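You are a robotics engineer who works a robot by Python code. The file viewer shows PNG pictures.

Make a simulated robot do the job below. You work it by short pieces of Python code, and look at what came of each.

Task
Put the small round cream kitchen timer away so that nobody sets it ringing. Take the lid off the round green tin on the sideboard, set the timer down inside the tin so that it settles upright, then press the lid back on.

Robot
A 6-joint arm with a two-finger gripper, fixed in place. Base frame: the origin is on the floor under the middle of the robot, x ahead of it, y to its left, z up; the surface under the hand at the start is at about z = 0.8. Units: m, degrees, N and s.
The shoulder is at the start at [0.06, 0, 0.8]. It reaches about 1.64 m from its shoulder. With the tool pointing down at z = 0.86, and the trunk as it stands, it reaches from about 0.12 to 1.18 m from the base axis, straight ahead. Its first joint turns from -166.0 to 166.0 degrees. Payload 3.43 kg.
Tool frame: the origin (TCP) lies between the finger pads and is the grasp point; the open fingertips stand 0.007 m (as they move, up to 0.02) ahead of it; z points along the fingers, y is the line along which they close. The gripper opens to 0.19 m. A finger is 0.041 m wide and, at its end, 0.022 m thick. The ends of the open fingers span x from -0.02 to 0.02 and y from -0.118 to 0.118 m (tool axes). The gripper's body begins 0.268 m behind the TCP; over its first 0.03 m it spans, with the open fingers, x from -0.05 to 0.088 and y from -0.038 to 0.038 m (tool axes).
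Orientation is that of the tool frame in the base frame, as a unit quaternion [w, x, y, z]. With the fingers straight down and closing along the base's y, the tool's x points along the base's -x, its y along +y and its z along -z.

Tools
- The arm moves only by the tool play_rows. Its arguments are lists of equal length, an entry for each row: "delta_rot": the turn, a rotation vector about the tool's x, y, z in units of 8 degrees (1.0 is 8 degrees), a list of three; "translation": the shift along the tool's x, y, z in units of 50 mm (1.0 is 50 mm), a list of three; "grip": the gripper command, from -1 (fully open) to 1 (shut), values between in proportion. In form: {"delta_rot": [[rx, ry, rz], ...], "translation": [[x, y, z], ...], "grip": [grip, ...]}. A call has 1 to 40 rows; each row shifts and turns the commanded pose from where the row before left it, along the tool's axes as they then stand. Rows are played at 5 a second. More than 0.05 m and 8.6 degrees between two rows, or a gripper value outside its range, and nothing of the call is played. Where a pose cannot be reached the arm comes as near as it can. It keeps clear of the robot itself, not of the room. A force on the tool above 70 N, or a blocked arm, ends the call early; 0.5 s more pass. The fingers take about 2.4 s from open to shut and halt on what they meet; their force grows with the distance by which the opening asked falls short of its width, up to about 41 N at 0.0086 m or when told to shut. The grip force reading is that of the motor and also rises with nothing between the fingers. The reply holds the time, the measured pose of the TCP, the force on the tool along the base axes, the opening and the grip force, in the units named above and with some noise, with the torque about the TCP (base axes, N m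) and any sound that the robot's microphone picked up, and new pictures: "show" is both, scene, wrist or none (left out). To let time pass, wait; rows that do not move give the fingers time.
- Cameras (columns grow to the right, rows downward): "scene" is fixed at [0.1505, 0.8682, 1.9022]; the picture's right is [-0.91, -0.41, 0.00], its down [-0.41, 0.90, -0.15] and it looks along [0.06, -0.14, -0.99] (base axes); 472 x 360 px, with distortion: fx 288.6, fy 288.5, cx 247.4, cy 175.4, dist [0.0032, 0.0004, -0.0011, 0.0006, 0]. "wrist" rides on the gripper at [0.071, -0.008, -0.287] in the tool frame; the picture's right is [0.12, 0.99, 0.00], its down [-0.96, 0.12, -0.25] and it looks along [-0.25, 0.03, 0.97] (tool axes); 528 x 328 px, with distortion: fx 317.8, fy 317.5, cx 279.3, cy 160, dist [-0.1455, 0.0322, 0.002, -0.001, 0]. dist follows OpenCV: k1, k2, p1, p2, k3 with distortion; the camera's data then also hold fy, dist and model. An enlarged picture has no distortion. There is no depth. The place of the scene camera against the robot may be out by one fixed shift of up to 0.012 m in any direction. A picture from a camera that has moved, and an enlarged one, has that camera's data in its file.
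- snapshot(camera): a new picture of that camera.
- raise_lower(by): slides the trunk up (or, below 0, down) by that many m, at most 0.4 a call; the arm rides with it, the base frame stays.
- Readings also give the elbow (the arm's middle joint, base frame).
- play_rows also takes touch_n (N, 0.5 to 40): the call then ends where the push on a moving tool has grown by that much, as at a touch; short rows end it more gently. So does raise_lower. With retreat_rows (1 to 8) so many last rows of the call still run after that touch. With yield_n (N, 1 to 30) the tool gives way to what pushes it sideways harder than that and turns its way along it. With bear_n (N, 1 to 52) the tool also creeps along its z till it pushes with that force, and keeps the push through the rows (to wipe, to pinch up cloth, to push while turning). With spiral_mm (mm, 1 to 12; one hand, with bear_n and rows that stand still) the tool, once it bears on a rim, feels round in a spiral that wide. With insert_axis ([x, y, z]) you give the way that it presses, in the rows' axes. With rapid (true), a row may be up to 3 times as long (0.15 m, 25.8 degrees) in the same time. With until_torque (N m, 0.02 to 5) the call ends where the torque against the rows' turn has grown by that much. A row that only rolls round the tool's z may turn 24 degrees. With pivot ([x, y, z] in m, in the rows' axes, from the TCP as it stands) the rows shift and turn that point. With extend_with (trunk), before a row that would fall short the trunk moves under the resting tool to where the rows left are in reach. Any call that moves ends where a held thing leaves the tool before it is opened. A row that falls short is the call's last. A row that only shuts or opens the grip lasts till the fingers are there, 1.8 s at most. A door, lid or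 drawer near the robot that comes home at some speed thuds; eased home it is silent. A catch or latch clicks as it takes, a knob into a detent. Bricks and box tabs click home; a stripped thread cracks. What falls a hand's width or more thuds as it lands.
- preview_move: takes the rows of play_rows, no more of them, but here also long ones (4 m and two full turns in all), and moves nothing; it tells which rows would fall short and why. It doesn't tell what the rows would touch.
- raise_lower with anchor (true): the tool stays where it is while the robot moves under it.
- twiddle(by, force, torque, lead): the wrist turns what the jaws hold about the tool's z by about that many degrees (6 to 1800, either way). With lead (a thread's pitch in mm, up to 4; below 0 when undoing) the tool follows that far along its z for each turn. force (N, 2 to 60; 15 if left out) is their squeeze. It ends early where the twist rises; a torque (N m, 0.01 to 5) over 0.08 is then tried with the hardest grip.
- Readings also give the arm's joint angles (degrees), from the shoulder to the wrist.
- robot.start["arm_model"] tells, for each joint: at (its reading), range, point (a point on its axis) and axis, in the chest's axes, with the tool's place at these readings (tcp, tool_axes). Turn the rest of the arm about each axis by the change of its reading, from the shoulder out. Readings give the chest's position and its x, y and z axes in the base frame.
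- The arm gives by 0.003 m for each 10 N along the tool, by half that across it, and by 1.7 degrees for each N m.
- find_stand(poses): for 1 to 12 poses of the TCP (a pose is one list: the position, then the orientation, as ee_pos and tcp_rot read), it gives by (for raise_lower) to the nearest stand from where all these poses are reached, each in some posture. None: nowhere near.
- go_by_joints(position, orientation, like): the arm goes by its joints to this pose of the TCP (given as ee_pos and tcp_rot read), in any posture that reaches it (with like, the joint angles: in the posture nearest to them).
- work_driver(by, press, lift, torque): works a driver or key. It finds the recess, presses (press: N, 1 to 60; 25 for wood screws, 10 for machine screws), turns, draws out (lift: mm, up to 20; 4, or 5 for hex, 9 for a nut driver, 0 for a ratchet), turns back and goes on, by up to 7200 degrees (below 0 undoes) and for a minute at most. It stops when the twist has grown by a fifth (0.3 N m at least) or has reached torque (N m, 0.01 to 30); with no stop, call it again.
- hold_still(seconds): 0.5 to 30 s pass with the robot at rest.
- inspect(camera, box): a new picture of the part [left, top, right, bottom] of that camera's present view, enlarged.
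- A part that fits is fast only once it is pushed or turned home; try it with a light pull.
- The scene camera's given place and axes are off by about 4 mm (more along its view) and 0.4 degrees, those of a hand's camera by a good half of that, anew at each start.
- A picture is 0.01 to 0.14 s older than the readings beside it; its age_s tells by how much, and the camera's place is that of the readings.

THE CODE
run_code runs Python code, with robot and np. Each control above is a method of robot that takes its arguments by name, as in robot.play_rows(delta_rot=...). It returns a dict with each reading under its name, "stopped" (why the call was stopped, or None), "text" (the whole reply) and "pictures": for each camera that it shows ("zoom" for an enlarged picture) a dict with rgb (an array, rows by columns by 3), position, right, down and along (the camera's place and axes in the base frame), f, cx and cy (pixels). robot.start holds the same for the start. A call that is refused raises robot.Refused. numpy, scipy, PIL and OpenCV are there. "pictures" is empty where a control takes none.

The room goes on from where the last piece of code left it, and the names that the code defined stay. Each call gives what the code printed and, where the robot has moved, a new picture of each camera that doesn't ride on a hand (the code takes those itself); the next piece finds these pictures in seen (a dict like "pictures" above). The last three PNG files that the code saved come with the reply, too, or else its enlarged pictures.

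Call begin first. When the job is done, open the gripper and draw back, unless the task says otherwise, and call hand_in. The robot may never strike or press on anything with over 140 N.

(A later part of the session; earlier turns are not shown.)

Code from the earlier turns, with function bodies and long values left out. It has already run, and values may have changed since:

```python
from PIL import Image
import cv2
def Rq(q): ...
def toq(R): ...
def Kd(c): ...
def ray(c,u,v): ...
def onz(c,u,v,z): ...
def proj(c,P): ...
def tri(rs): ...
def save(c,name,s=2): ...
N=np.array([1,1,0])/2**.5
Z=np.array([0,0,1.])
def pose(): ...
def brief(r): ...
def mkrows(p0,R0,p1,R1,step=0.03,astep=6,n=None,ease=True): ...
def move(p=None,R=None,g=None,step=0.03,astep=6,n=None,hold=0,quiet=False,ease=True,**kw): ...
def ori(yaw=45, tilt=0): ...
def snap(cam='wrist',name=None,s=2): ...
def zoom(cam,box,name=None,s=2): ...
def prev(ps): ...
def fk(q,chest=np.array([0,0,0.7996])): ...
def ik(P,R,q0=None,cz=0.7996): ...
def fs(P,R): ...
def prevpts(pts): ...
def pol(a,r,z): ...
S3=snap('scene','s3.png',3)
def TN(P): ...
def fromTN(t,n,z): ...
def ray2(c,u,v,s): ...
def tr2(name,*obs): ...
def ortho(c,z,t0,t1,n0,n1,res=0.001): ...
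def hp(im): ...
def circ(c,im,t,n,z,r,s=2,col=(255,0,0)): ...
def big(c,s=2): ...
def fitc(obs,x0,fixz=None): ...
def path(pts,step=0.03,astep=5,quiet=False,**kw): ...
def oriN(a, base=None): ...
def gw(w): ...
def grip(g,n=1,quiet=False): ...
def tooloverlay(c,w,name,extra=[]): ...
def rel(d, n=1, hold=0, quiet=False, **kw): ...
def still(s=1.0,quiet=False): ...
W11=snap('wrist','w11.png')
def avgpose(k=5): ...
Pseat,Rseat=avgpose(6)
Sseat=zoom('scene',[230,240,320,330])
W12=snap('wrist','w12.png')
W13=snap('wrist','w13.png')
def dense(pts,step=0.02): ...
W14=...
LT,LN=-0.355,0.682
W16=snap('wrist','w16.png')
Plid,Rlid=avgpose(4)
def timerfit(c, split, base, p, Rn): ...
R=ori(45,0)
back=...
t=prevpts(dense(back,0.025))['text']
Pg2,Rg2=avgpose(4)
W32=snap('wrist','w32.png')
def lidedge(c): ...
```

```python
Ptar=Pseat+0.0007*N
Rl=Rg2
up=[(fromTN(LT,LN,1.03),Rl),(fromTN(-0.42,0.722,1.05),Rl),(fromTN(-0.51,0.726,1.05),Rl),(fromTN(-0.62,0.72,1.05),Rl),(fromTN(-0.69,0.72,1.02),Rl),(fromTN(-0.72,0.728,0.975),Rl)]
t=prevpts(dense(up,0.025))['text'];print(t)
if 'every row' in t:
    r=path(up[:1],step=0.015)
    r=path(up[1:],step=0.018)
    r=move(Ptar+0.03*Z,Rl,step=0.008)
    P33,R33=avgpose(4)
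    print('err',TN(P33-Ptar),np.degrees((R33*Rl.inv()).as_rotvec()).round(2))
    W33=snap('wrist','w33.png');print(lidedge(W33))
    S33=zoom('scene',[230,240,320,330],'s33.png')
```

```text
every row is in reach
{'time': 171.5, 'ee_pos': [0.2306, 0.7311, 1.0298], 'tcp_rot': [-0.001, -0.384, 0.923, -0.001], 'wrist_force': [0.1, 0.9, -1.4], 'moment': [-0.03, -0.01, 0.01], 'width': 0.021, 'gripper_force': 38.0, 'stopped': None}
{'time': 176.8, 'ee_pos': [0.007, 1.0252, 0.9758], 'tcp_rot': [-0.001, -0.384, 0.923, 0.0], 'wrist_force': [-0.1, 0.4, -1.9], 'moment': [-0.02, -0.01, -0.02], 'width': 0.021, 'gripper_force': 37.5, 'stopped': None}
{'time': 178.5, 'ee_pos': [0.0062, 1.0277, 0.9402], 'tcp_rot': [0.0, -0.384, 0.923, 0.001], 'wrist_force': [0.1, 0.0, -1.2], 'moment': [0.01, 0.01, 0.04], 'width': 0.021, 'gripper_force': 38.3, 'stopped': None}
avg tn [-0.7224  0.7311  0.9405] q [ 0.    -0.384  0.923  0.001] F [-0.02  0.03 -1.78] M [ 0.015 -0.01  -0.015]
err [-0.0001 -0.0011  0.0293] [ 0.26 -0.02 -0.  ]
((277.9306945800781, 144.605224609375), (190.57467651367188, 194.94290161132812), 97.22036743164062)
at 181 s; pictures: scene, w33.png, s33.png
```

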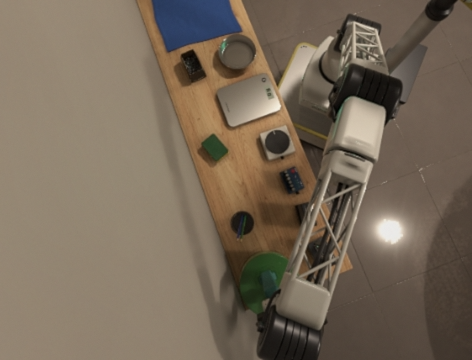

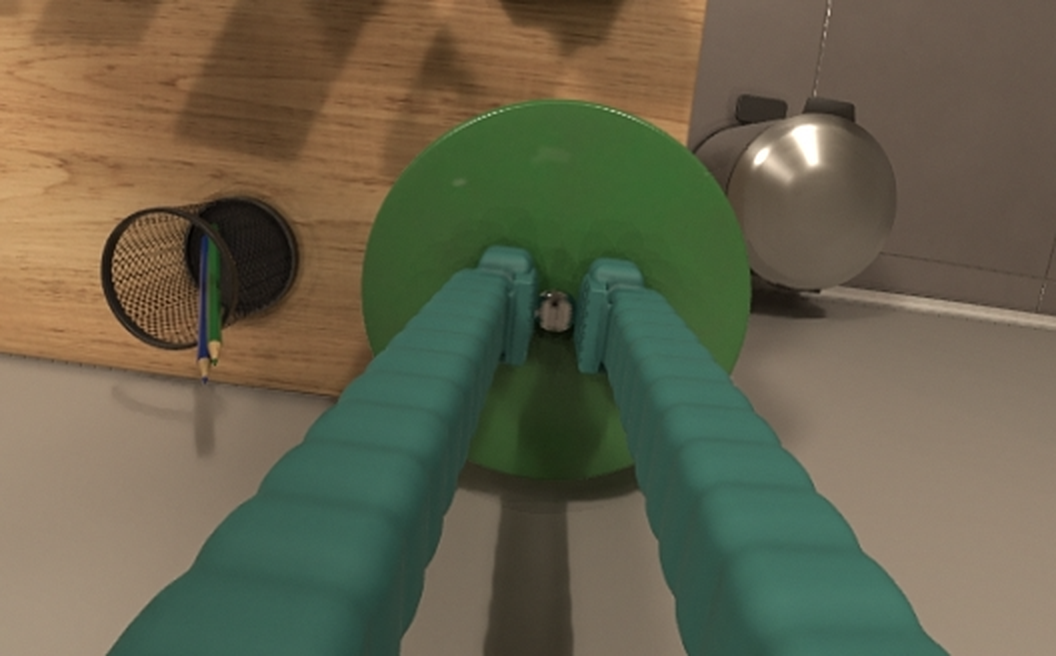

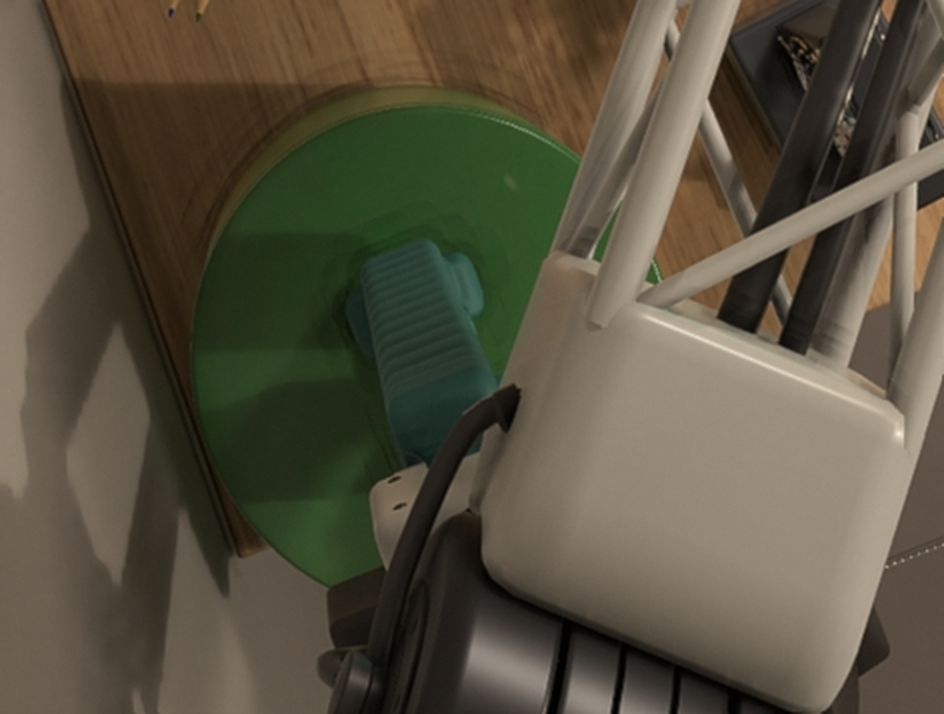

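```python
rel(0.0006*N-0.010*Z,5);avgpose(3)
r=rel(-0.024*Z,32,touch_n=3)
print(r['text'])
P34,R34=avgpose(3)
W34=snap('wrist','w34.png');print(lidedge(W34))
S34=zoom('scene',[230,240,320,330],'s34.png')
```

```text
tn [-0.7228  0.7331  0.9307] F [-0.1, 0.3, -0.5] M [-0.01, 0.01, -0.01] w 0.021 37.4 
avg tn [-0.7227  0.7331  0.9305] q [ 0.    -0.384  0.923  0.001] F [-0.07  0.1  -0.8 ] M [-0.007  0.01  -0.003]
tn [-0.7221  0.7323  0.91  ] F [-2.1, -2.5, -0.3] M [-0.05, -0.16, 0.05] w 0.021 37.9 stopped in row 32: the force on the tool changed by as much as was asked; the commanded pose now lies on the row's line, as far along as the tool got
time: 190.4
ee_pos: [0.0072, 1.0284, 0.91]
tcp_rot: [0.0, -0.383, 0.924, -0.001]
wrist_force: [-2.1, -2.5, -0.3]
moment: [-0.05, -0.16, 0.05]
width: 0.021
gripper_force: 37.9
joint angles: [-92.9, 43.0, 0.0, 47.8, -0.1, 89.3, 47.8]
elbow: [0.0318, 0.5184, 1.2829]
joints allow a turn about the tool's z of: [120.0, -220.0]
trunk travel left (down, up): [-0.175, 0.065]
chest position: [-0.0006, -0.0003, 0.7996]
chest axes: [[1.0, 0.0, 0.0001], [0.0, 1.0, -0.0005], [-0.0001, 0.0005, 1.0]]
heard: snap
stopped in row 32: the force on the tool changed by as much as was asked; the commanded pose now lies on the row's line, as far along as the tool got
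time: 190.4
ee_pos: [0.0072, 1.0284, 0.91]
tcp_rot: [0.0, -0.383, 0.924, -0.001]
wrist_force: [-2.1, -2.5, -0.3]
moment: [-0.05, -0.16, 0.05]
width: 0.021
gripper_force: 37.9
joint angles: [-92.9, 43.0, 0.0, 47.8, -0.1, 89.3, 47.8]
elbow: [0.0318, 0.5184, 1.2829]
joints allow a turn about the tool's z of: [120.0, -220.0]
trunk travel left (down, up): [-0.175, 0.065]
chest position: [-0.0006, -0.0003, 0.7996]
chest axes: [[1.0, 0.0, 0.0001], [0.0, 1.0, -0.0005], [-0.0001, 0.0005, 1.0]]
heard: snap
stopped in row 32: the force on the tool changed by as much as was asked; the commanded pose now lies on the row's line, as far along as the tool got
avg tn [-0.7222  0.7323  0.91  ] q [-7.00e-04 -3.83e-01  9.24e-01 -1.00e-03] F [-1.53 -1.83 -0.6 ] M [-0.093 -0.057 -0.007]
((277.9454345703125, 144.70631408691406), (190.7220458984375, 195.05255126953125), 97.86886596679688)
at 192 s; pictures: scene, w34.png, s34.png
```

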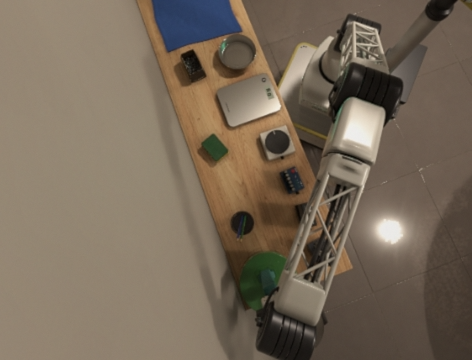

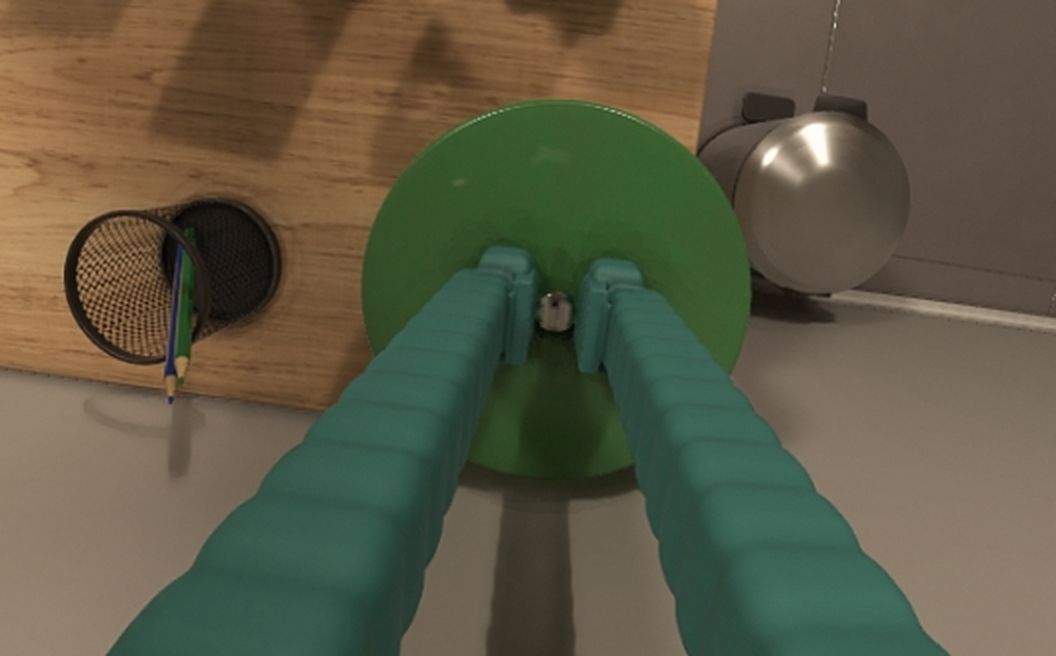

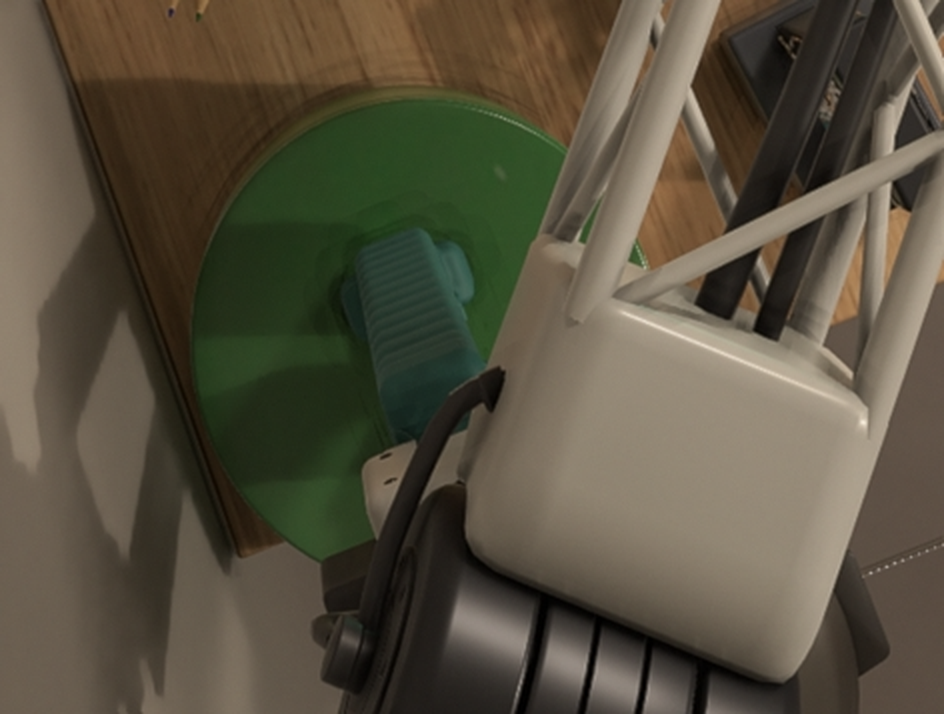

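```python
rel(-0.0005*N,1,hold=2)
for i in range(6):
    rel(-0.001*Z,2,quiet=True);r=still(0.8)
    if r['wrist_force'][2]>14: break
avgpose(2)
print(i)
```

```text
tn [-0.7221  0.732   0.9102] F [-1.6, 1.1, -0.4] M [-0.09, -0.07, 0.0] w 0.021 37.6 
tn [-0.7217  0.732   0.9103] F [-1.9, 2.2, 1.9] M [-0.04, -0.03, -0.07] w 0.021 37.7 [-0.001, -0.383, 0.924, 0.0]
tn [-0.7217  0.732   0.9103] F [-1.0, 0.0, 4.7] M [-0.07, -0.04, 0.08] w 0.021 37.4 [-0.001, -0.383, 0.924, 0.0]
tn [-0.7217  0.732   0.9103] F [-0.8, -0.6, 6.6] M [-0.06, -0.02, -0.07] w 0.021 37.2 [-0.001, -0.383, 0.924, 0.0]
tn [-0.7217  0.732   0.9103] F [0.9, 0.9, 7.3] M [-0.03, -0.04, 0.03] w 0.021 38.0 [-0.001, -0.383, 0.924, 0.0]
tn [-0.7217  0.732   0.9103] F [0.4, 2.1, 9.9] M [-0.04, -0.08, 0.04] w 0.021 37.0 [0.0, -0.383, 0.924, 0.0]
tn [-0.7221  0.7328  0.9107] F [1.3, 2.2, 11.9] M [-0.01, -0.07, -0.08] w 0.021 37.5 [0.0, -0.383, 0.924, 0.0]
avg tn [-0.7221  0.7328  0.9107] q [ 0.    -0.383  0.924  0.   ] F [ 1.45  1.85 11.15] M [-0.04  -0.055  0.015]
5
at 201 s; pictures: scene
```

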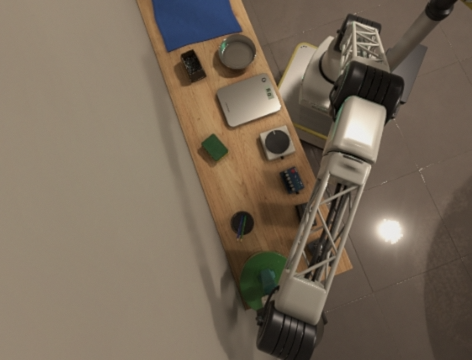

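```python
for i in range(5):
    rel(-0.001*Z,2,quiet=True);r=still(0.8)
    if r['wrist_force'][2]>19: break
for i in range(14):
    rel(0.001*Z,1,quiet=True);r=still(0.6)
    if r['wrist_force'][2]<2.5: break
avgpose(3)
grip(gw(0.019),2);grip(gw(0.05),3)
r=rel(0.04*Z,8)
W35=snap('wrist','w35.png')
```

```text
tn [-0.7222  0.7328  0.9107] F [1.6, 1.6, 14.4] M [-0.03, -0.1, 0.06] w 0.021 38.4 [0.0, -0.383, 0.924, 0.0]
tn [-0.7221  0.7328  0.9106] F [-1.0, 0.3, 15.6] M [-0.05, -0.06, 0.09] w 0.021 38.0 [0.0, -0.384, 0.923, 0.001]
tn [-0.7221  0.7328  0.9106] F [-1.4, 1.0, 18.7] M [-0.05, -0.07, -0.06] w 0.021 37.5 [0.0, -0.384, 0.923, 0.001]
tn [-0.7221  0.7328  0.9106] F [-0.1, 1.1, 22.9] M [-0.09, -0.07, -0.01] w 0.021 37.8 [0.001, -0.384, 0.923, 0.002]
tn [-0.7221  0.7328  0.9106] F [-0.4, -0.1, 19.5] M [-0.04, -0.09, 0.0] w 0.021 38.1 [0.001, -0.384, 0.923, 0.002]
tn [-0.7221  0.7328  0.9106] F [-1.0, 1.7, 17.3] M [-0.06, -0.08, 0.01] w 0.021 37.8 [0.0, -0.384, 0.923, 0.001]
tn [-0.7221  0.7328  0.9106] F [-0.5, 0.0, 15.0] M [-0.02, -0.07, -0.09] w 0.021 38.2 [0.0, -0.384, 0.923, 0.001]
tn [-0.7221  0.7328  0.9106] F [-0.1, 0.2, 13.3] M [-0.02, -0.04, 0.01] w 0.021 37.1 [0.0, -0.384, 0.923, 0.001]
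tn [-0.7221  0.7328  0.9107] F [-1.3, 0.3, 12.1] M [-0.03, -0.04, -0.04] w 0.021 37.7 [0.0, -0.384, 0.923, 0.001]
tn [-0.7221  0.7328  0.9107] F [-0.5, 0.2, 9.4] M [-0.02, -0.03, 0.03] w 0.021 38.0 [0.0, -0.384, 0.923, 0.001]
tn [-0.7221  0.7328  0.9107] F [0.2, -1.7, 4.5] M [0.05, 0.01, -0.07] w 0.021 37.6 [-0.001, -0.385, 0.923, 0.001]
tn [-0.7221  0.7328  0.9107] F [1.8, 1.3, 4.5] M [0.0, 0.01, 0.05] w 0.021 37.8 [0.0, -0.384, 0.923, 0.001]
tn [-0.7221  0.7328  0.9107] F [1.1, 0.6, 3.1] M [0.0, 0.05, 0.02] w 0.021 37.4 [0.0, -0.384, 0.923, 0.001]
tn [-0.7221  0.7328  0.9107] F [3.4, 0.3, 0.9] M [0.07, -0.01, 0.01] w 0.021 37.5 [0.0, -0.384, 0.923, 0.001]
avg tn [-0.7221  0.7328  0.9107] q [ 0.    -0.384  0.923  0.001] F [2.77 0.07 1.4 ] M [0.027 0.003 0.037]
{'time': 218.3, 'ee_pos': [0.0061, 1.0281, 0.9095], 'tcp_rot': [0.0, -0.384, 0.923, 0.001], 'wrist_force': [0.5, 0.7, -0.7], 'moment': [0.03, -0.02, 0.03], 'width': 0.021, 'gripper_force': 6.7, 'stopped': None}
{'time': 219.7, 'ee_pos': [0.0065, 1.0285, 0.9099], 'tcp_rot': [0.0, -0.384, 0.923, 0.001], 'wrist_force': [0.3, -0.1, 1.1], 'moment': [0.01, -0.01, -0.02], 'width': 0.0502, 'gripper_force': 0.1, 'stopped': None}
tn [-0.7223  0.7335  0.9502] F [0.9, 0.0, 0.8] M [-0.01, -0.02, 0.0] w 0.0502 0.0
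at 222 s; pictures: scene, w35.png
```

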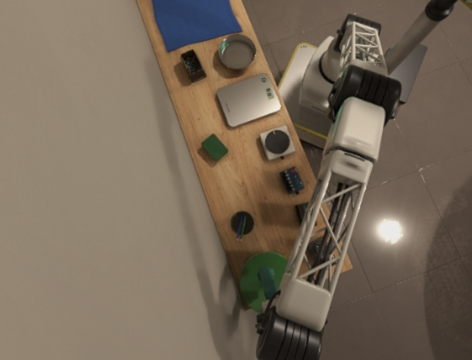

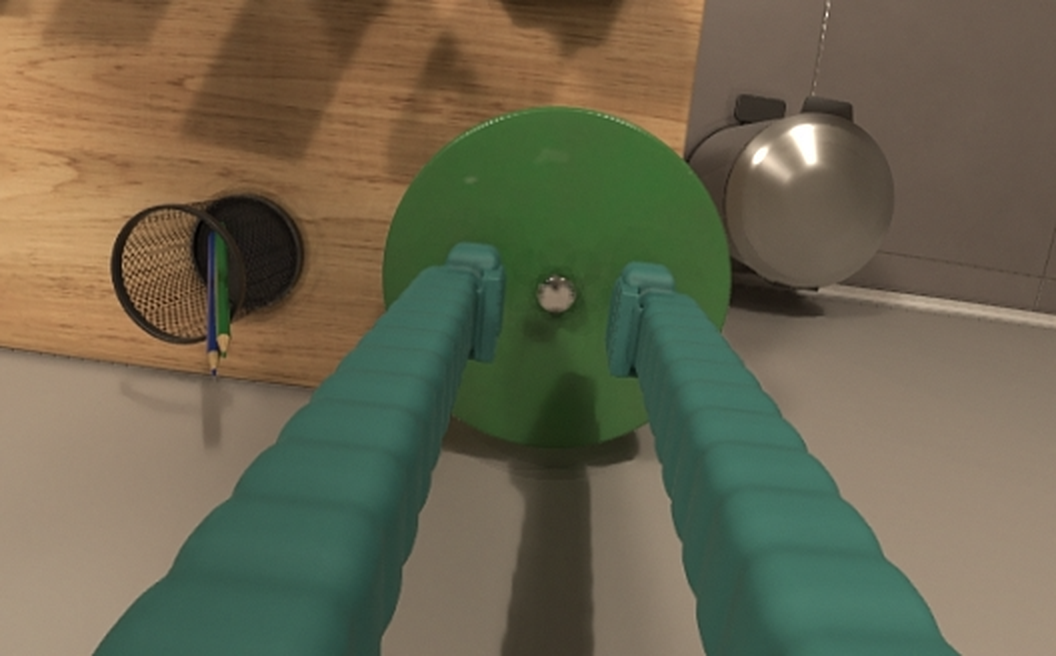

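```python
r=move(fromTN(-0.73,0.72,0.985),ori(45,4),step=0.012)
grip(-1,2)
tg=[(fromTN(-0.78,0.70,0.97),ori(45,22)),(fromTN(-0.80,0.70,0.953),ori(45,29.5))]
t=prevpts(dense(tg))['text'];print(t)
if 'every row' in t:
    r=path(tg,step=0.02,astep=4)
W36=snap('wrist')
u,v=proj(W36,fromTN(-0.728,0.731,0.875))[0]
Z36=zoom('wrist',[u-130,v-115,u+130,v+85],'z36.png')
```

```text
{'time': 223.2, 'ee_pos': [-0.0077, 1.0239, 0.985], 'tcp_rot': [0.032, -0.383, 0.923, 0.011], 'wrist_force': [-0.6, -0.1, 0.4], 'moment': [0.01, -0.04, 0.01], 'width': 0.0502, 'gripper_force': 0.0, 'stopped': None}
{'time': 225.6, 'ee_pos': [-0.0073, 1.0242, 0.9849], 'tcp_rot': [0.032, -0.383, 0.923, 0.012], 'wrist_force': [0.4, -0.6, 0.1], 'moment': [0.01, -0.02, 0.0], 'width': 0.1897, 'gripper_force': 0.1, 'stopped': None}
every row is in reach
{'time': 227.9, 'ee_pos': [-0.0702, 1.0609, 0.9534], 'tcp_rot': [0.233, -0.369, 0.895, 0.098], 'wrist_force': [0.4, 0.9, -0.4], 'moment': [0.01, -0.02, -0.02], 'width': 0.1897, 'gripper_force': 0.2, 'stopped': None}
at 228 s; pictures: scene, z36.png
```

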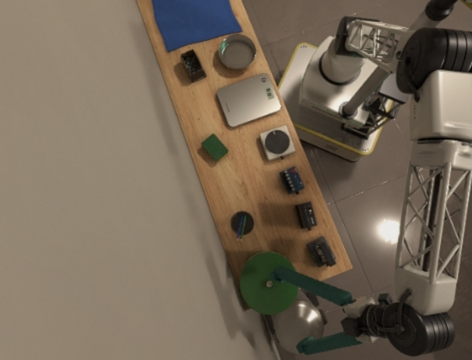

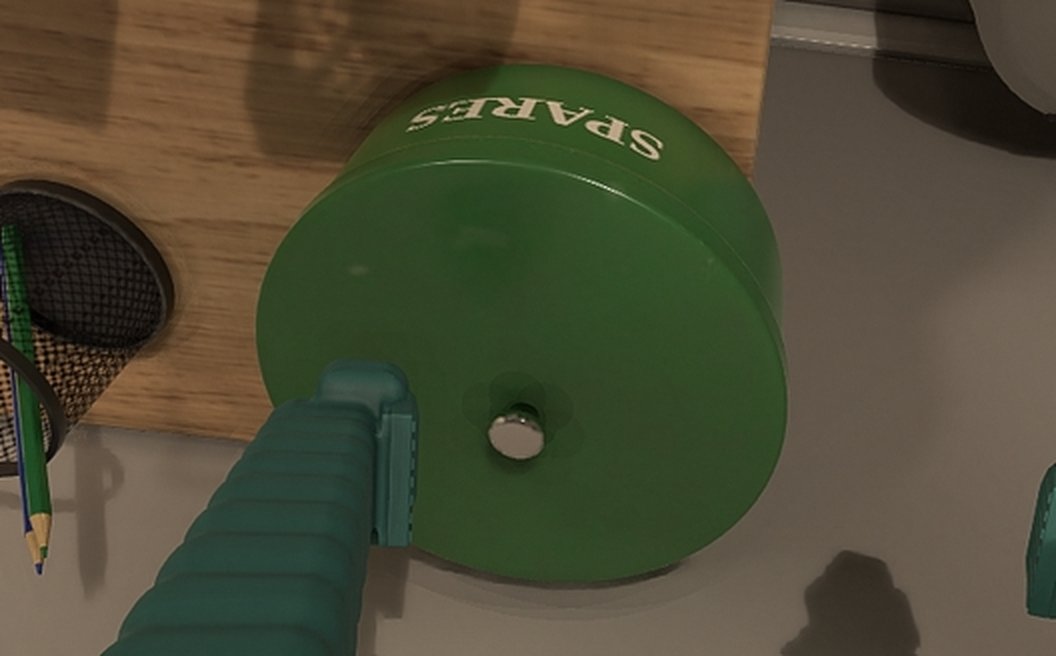

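```python
R=ori(45,0)
home=[(fromTN(-0.77,0.70,0.99),ori(45,18)),(fromTN(-0.69,0.715,1.04),ori(45,3)),(fromTN(-0.62,0.72,1.07),R),(fromTN(-0.51,0.73,1.08),R),(fromTN(-0.41,0.725,1.10),R),(pol(62,0.66,1.16),R)]
t=prevpts(dense(home,0.03))['text'];print(t)
if 'every row' in t:
    r=path(home,step=0.028,astep=4)
    r=still(3.0);print(r['text'])
    Sf=snap('scene')
    a=big(S3,3)[:1000,400:1100];b=big(Sf,3)[:1000,400:1100]
    Image.fromarray(np.hstack([a,b])).save('final.png')
    Wf=snap('wrist','wf.png')
```

```text
every row is in reach
{'time': 234.1, 'ee_pos': [0.3686, 0.5821, 1.1607], 'tcp_rot': [0.003, -0.384, 0.924, 0.003], 'wrist_force': [0.1, 0.5, -0.3], 'moment': [-0.02, -0.01, 0.03], 'width': 0.1897, 'gripper_force': 0.0, 'stopped': None}
tn [-0.1512  0.6722  1.1608] F [-0.3, -0.7, -0.7] M [0.02, -0.01, 0.01] w 0.1897 0.0 [0.003, -0.383, 0.924, 0.001]
time: 237.1
ee_pos: [0.3684, 0.5822, 1.1608]
tcp_rot: [0.003, -0.383, 0.924, 0.001]
wrist_force: [-0.3, -0.7, -0.7]
mean force: [-0.1, 0.0, 0.06]
moment: [0.02, -0.01, 0.01]
width: 0.1897
gripper_force: 0.0
joint angles: [-62.2, 8.2, 0.0, 77.9, -0.2, 93.6, 17.1]
elbow: [0.1288, 0.1318, 1.4929]
trunk travel left (down, up): [-0.175, 0.065]
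chest position: [-0.0006, -0.0005, 0.7996]
chest axes: [[1.0, 0.0, 0.0], [0.0, 1.0, -0.0002], [0.0, 0.0002, 1.0]]
at 237 s; pictures: scene, final.png, wf.png
```

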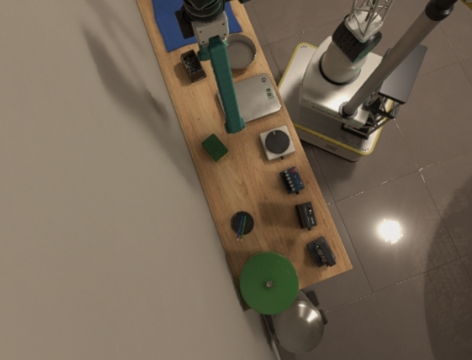

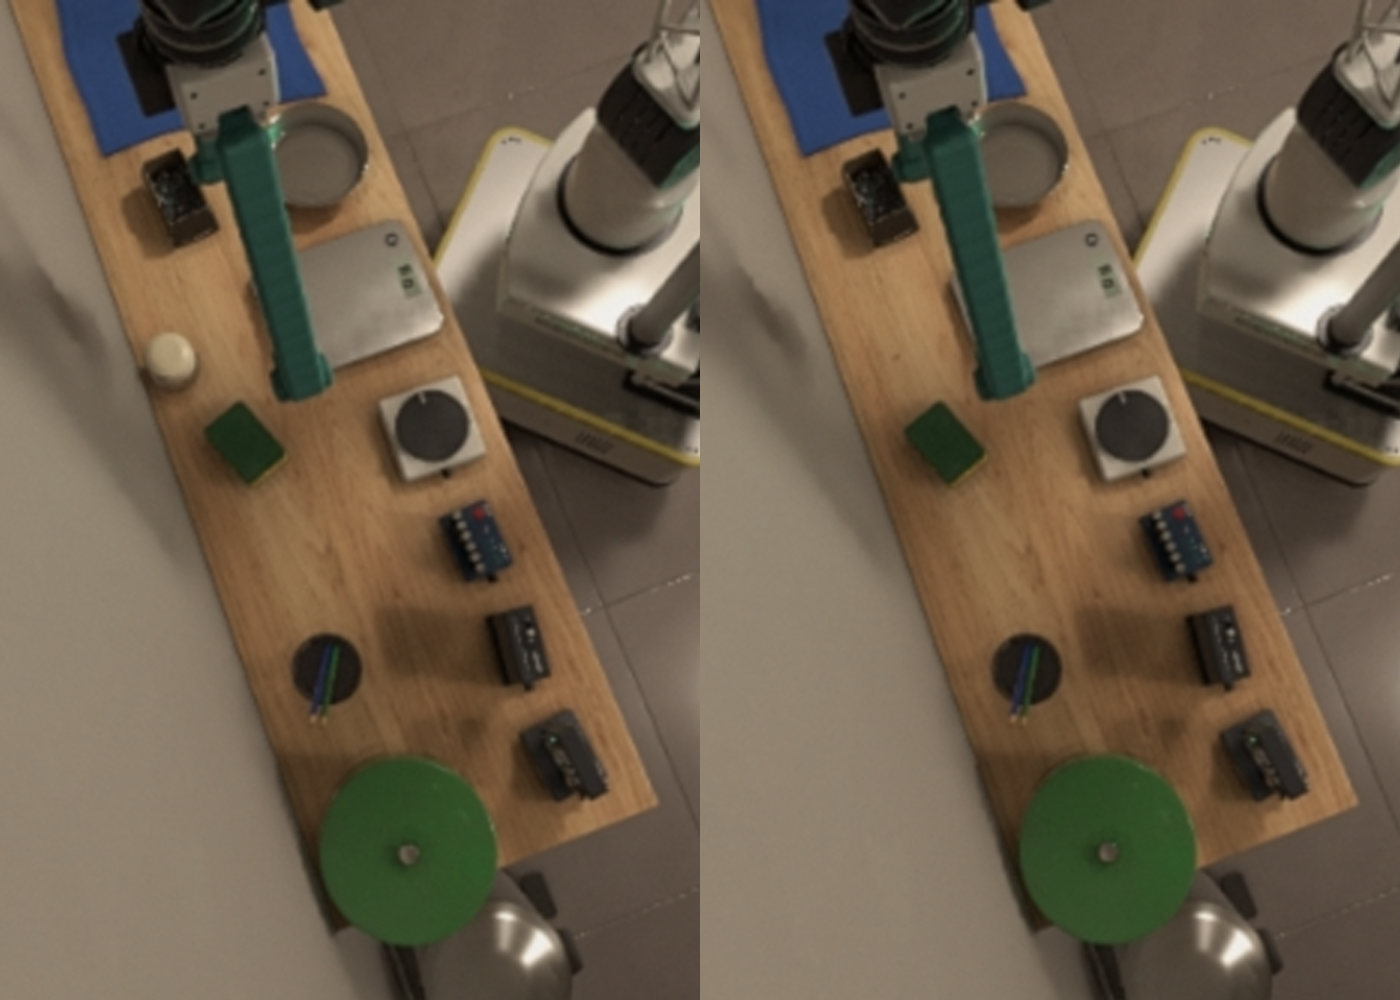

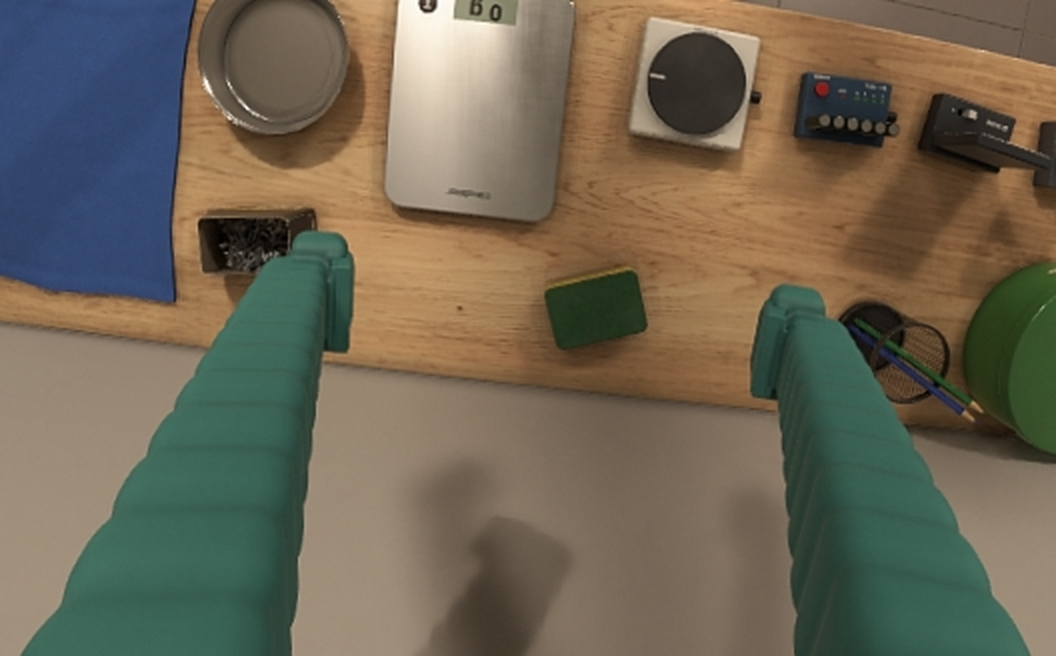

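Request:
hand_in()

```text
Handed in.
```

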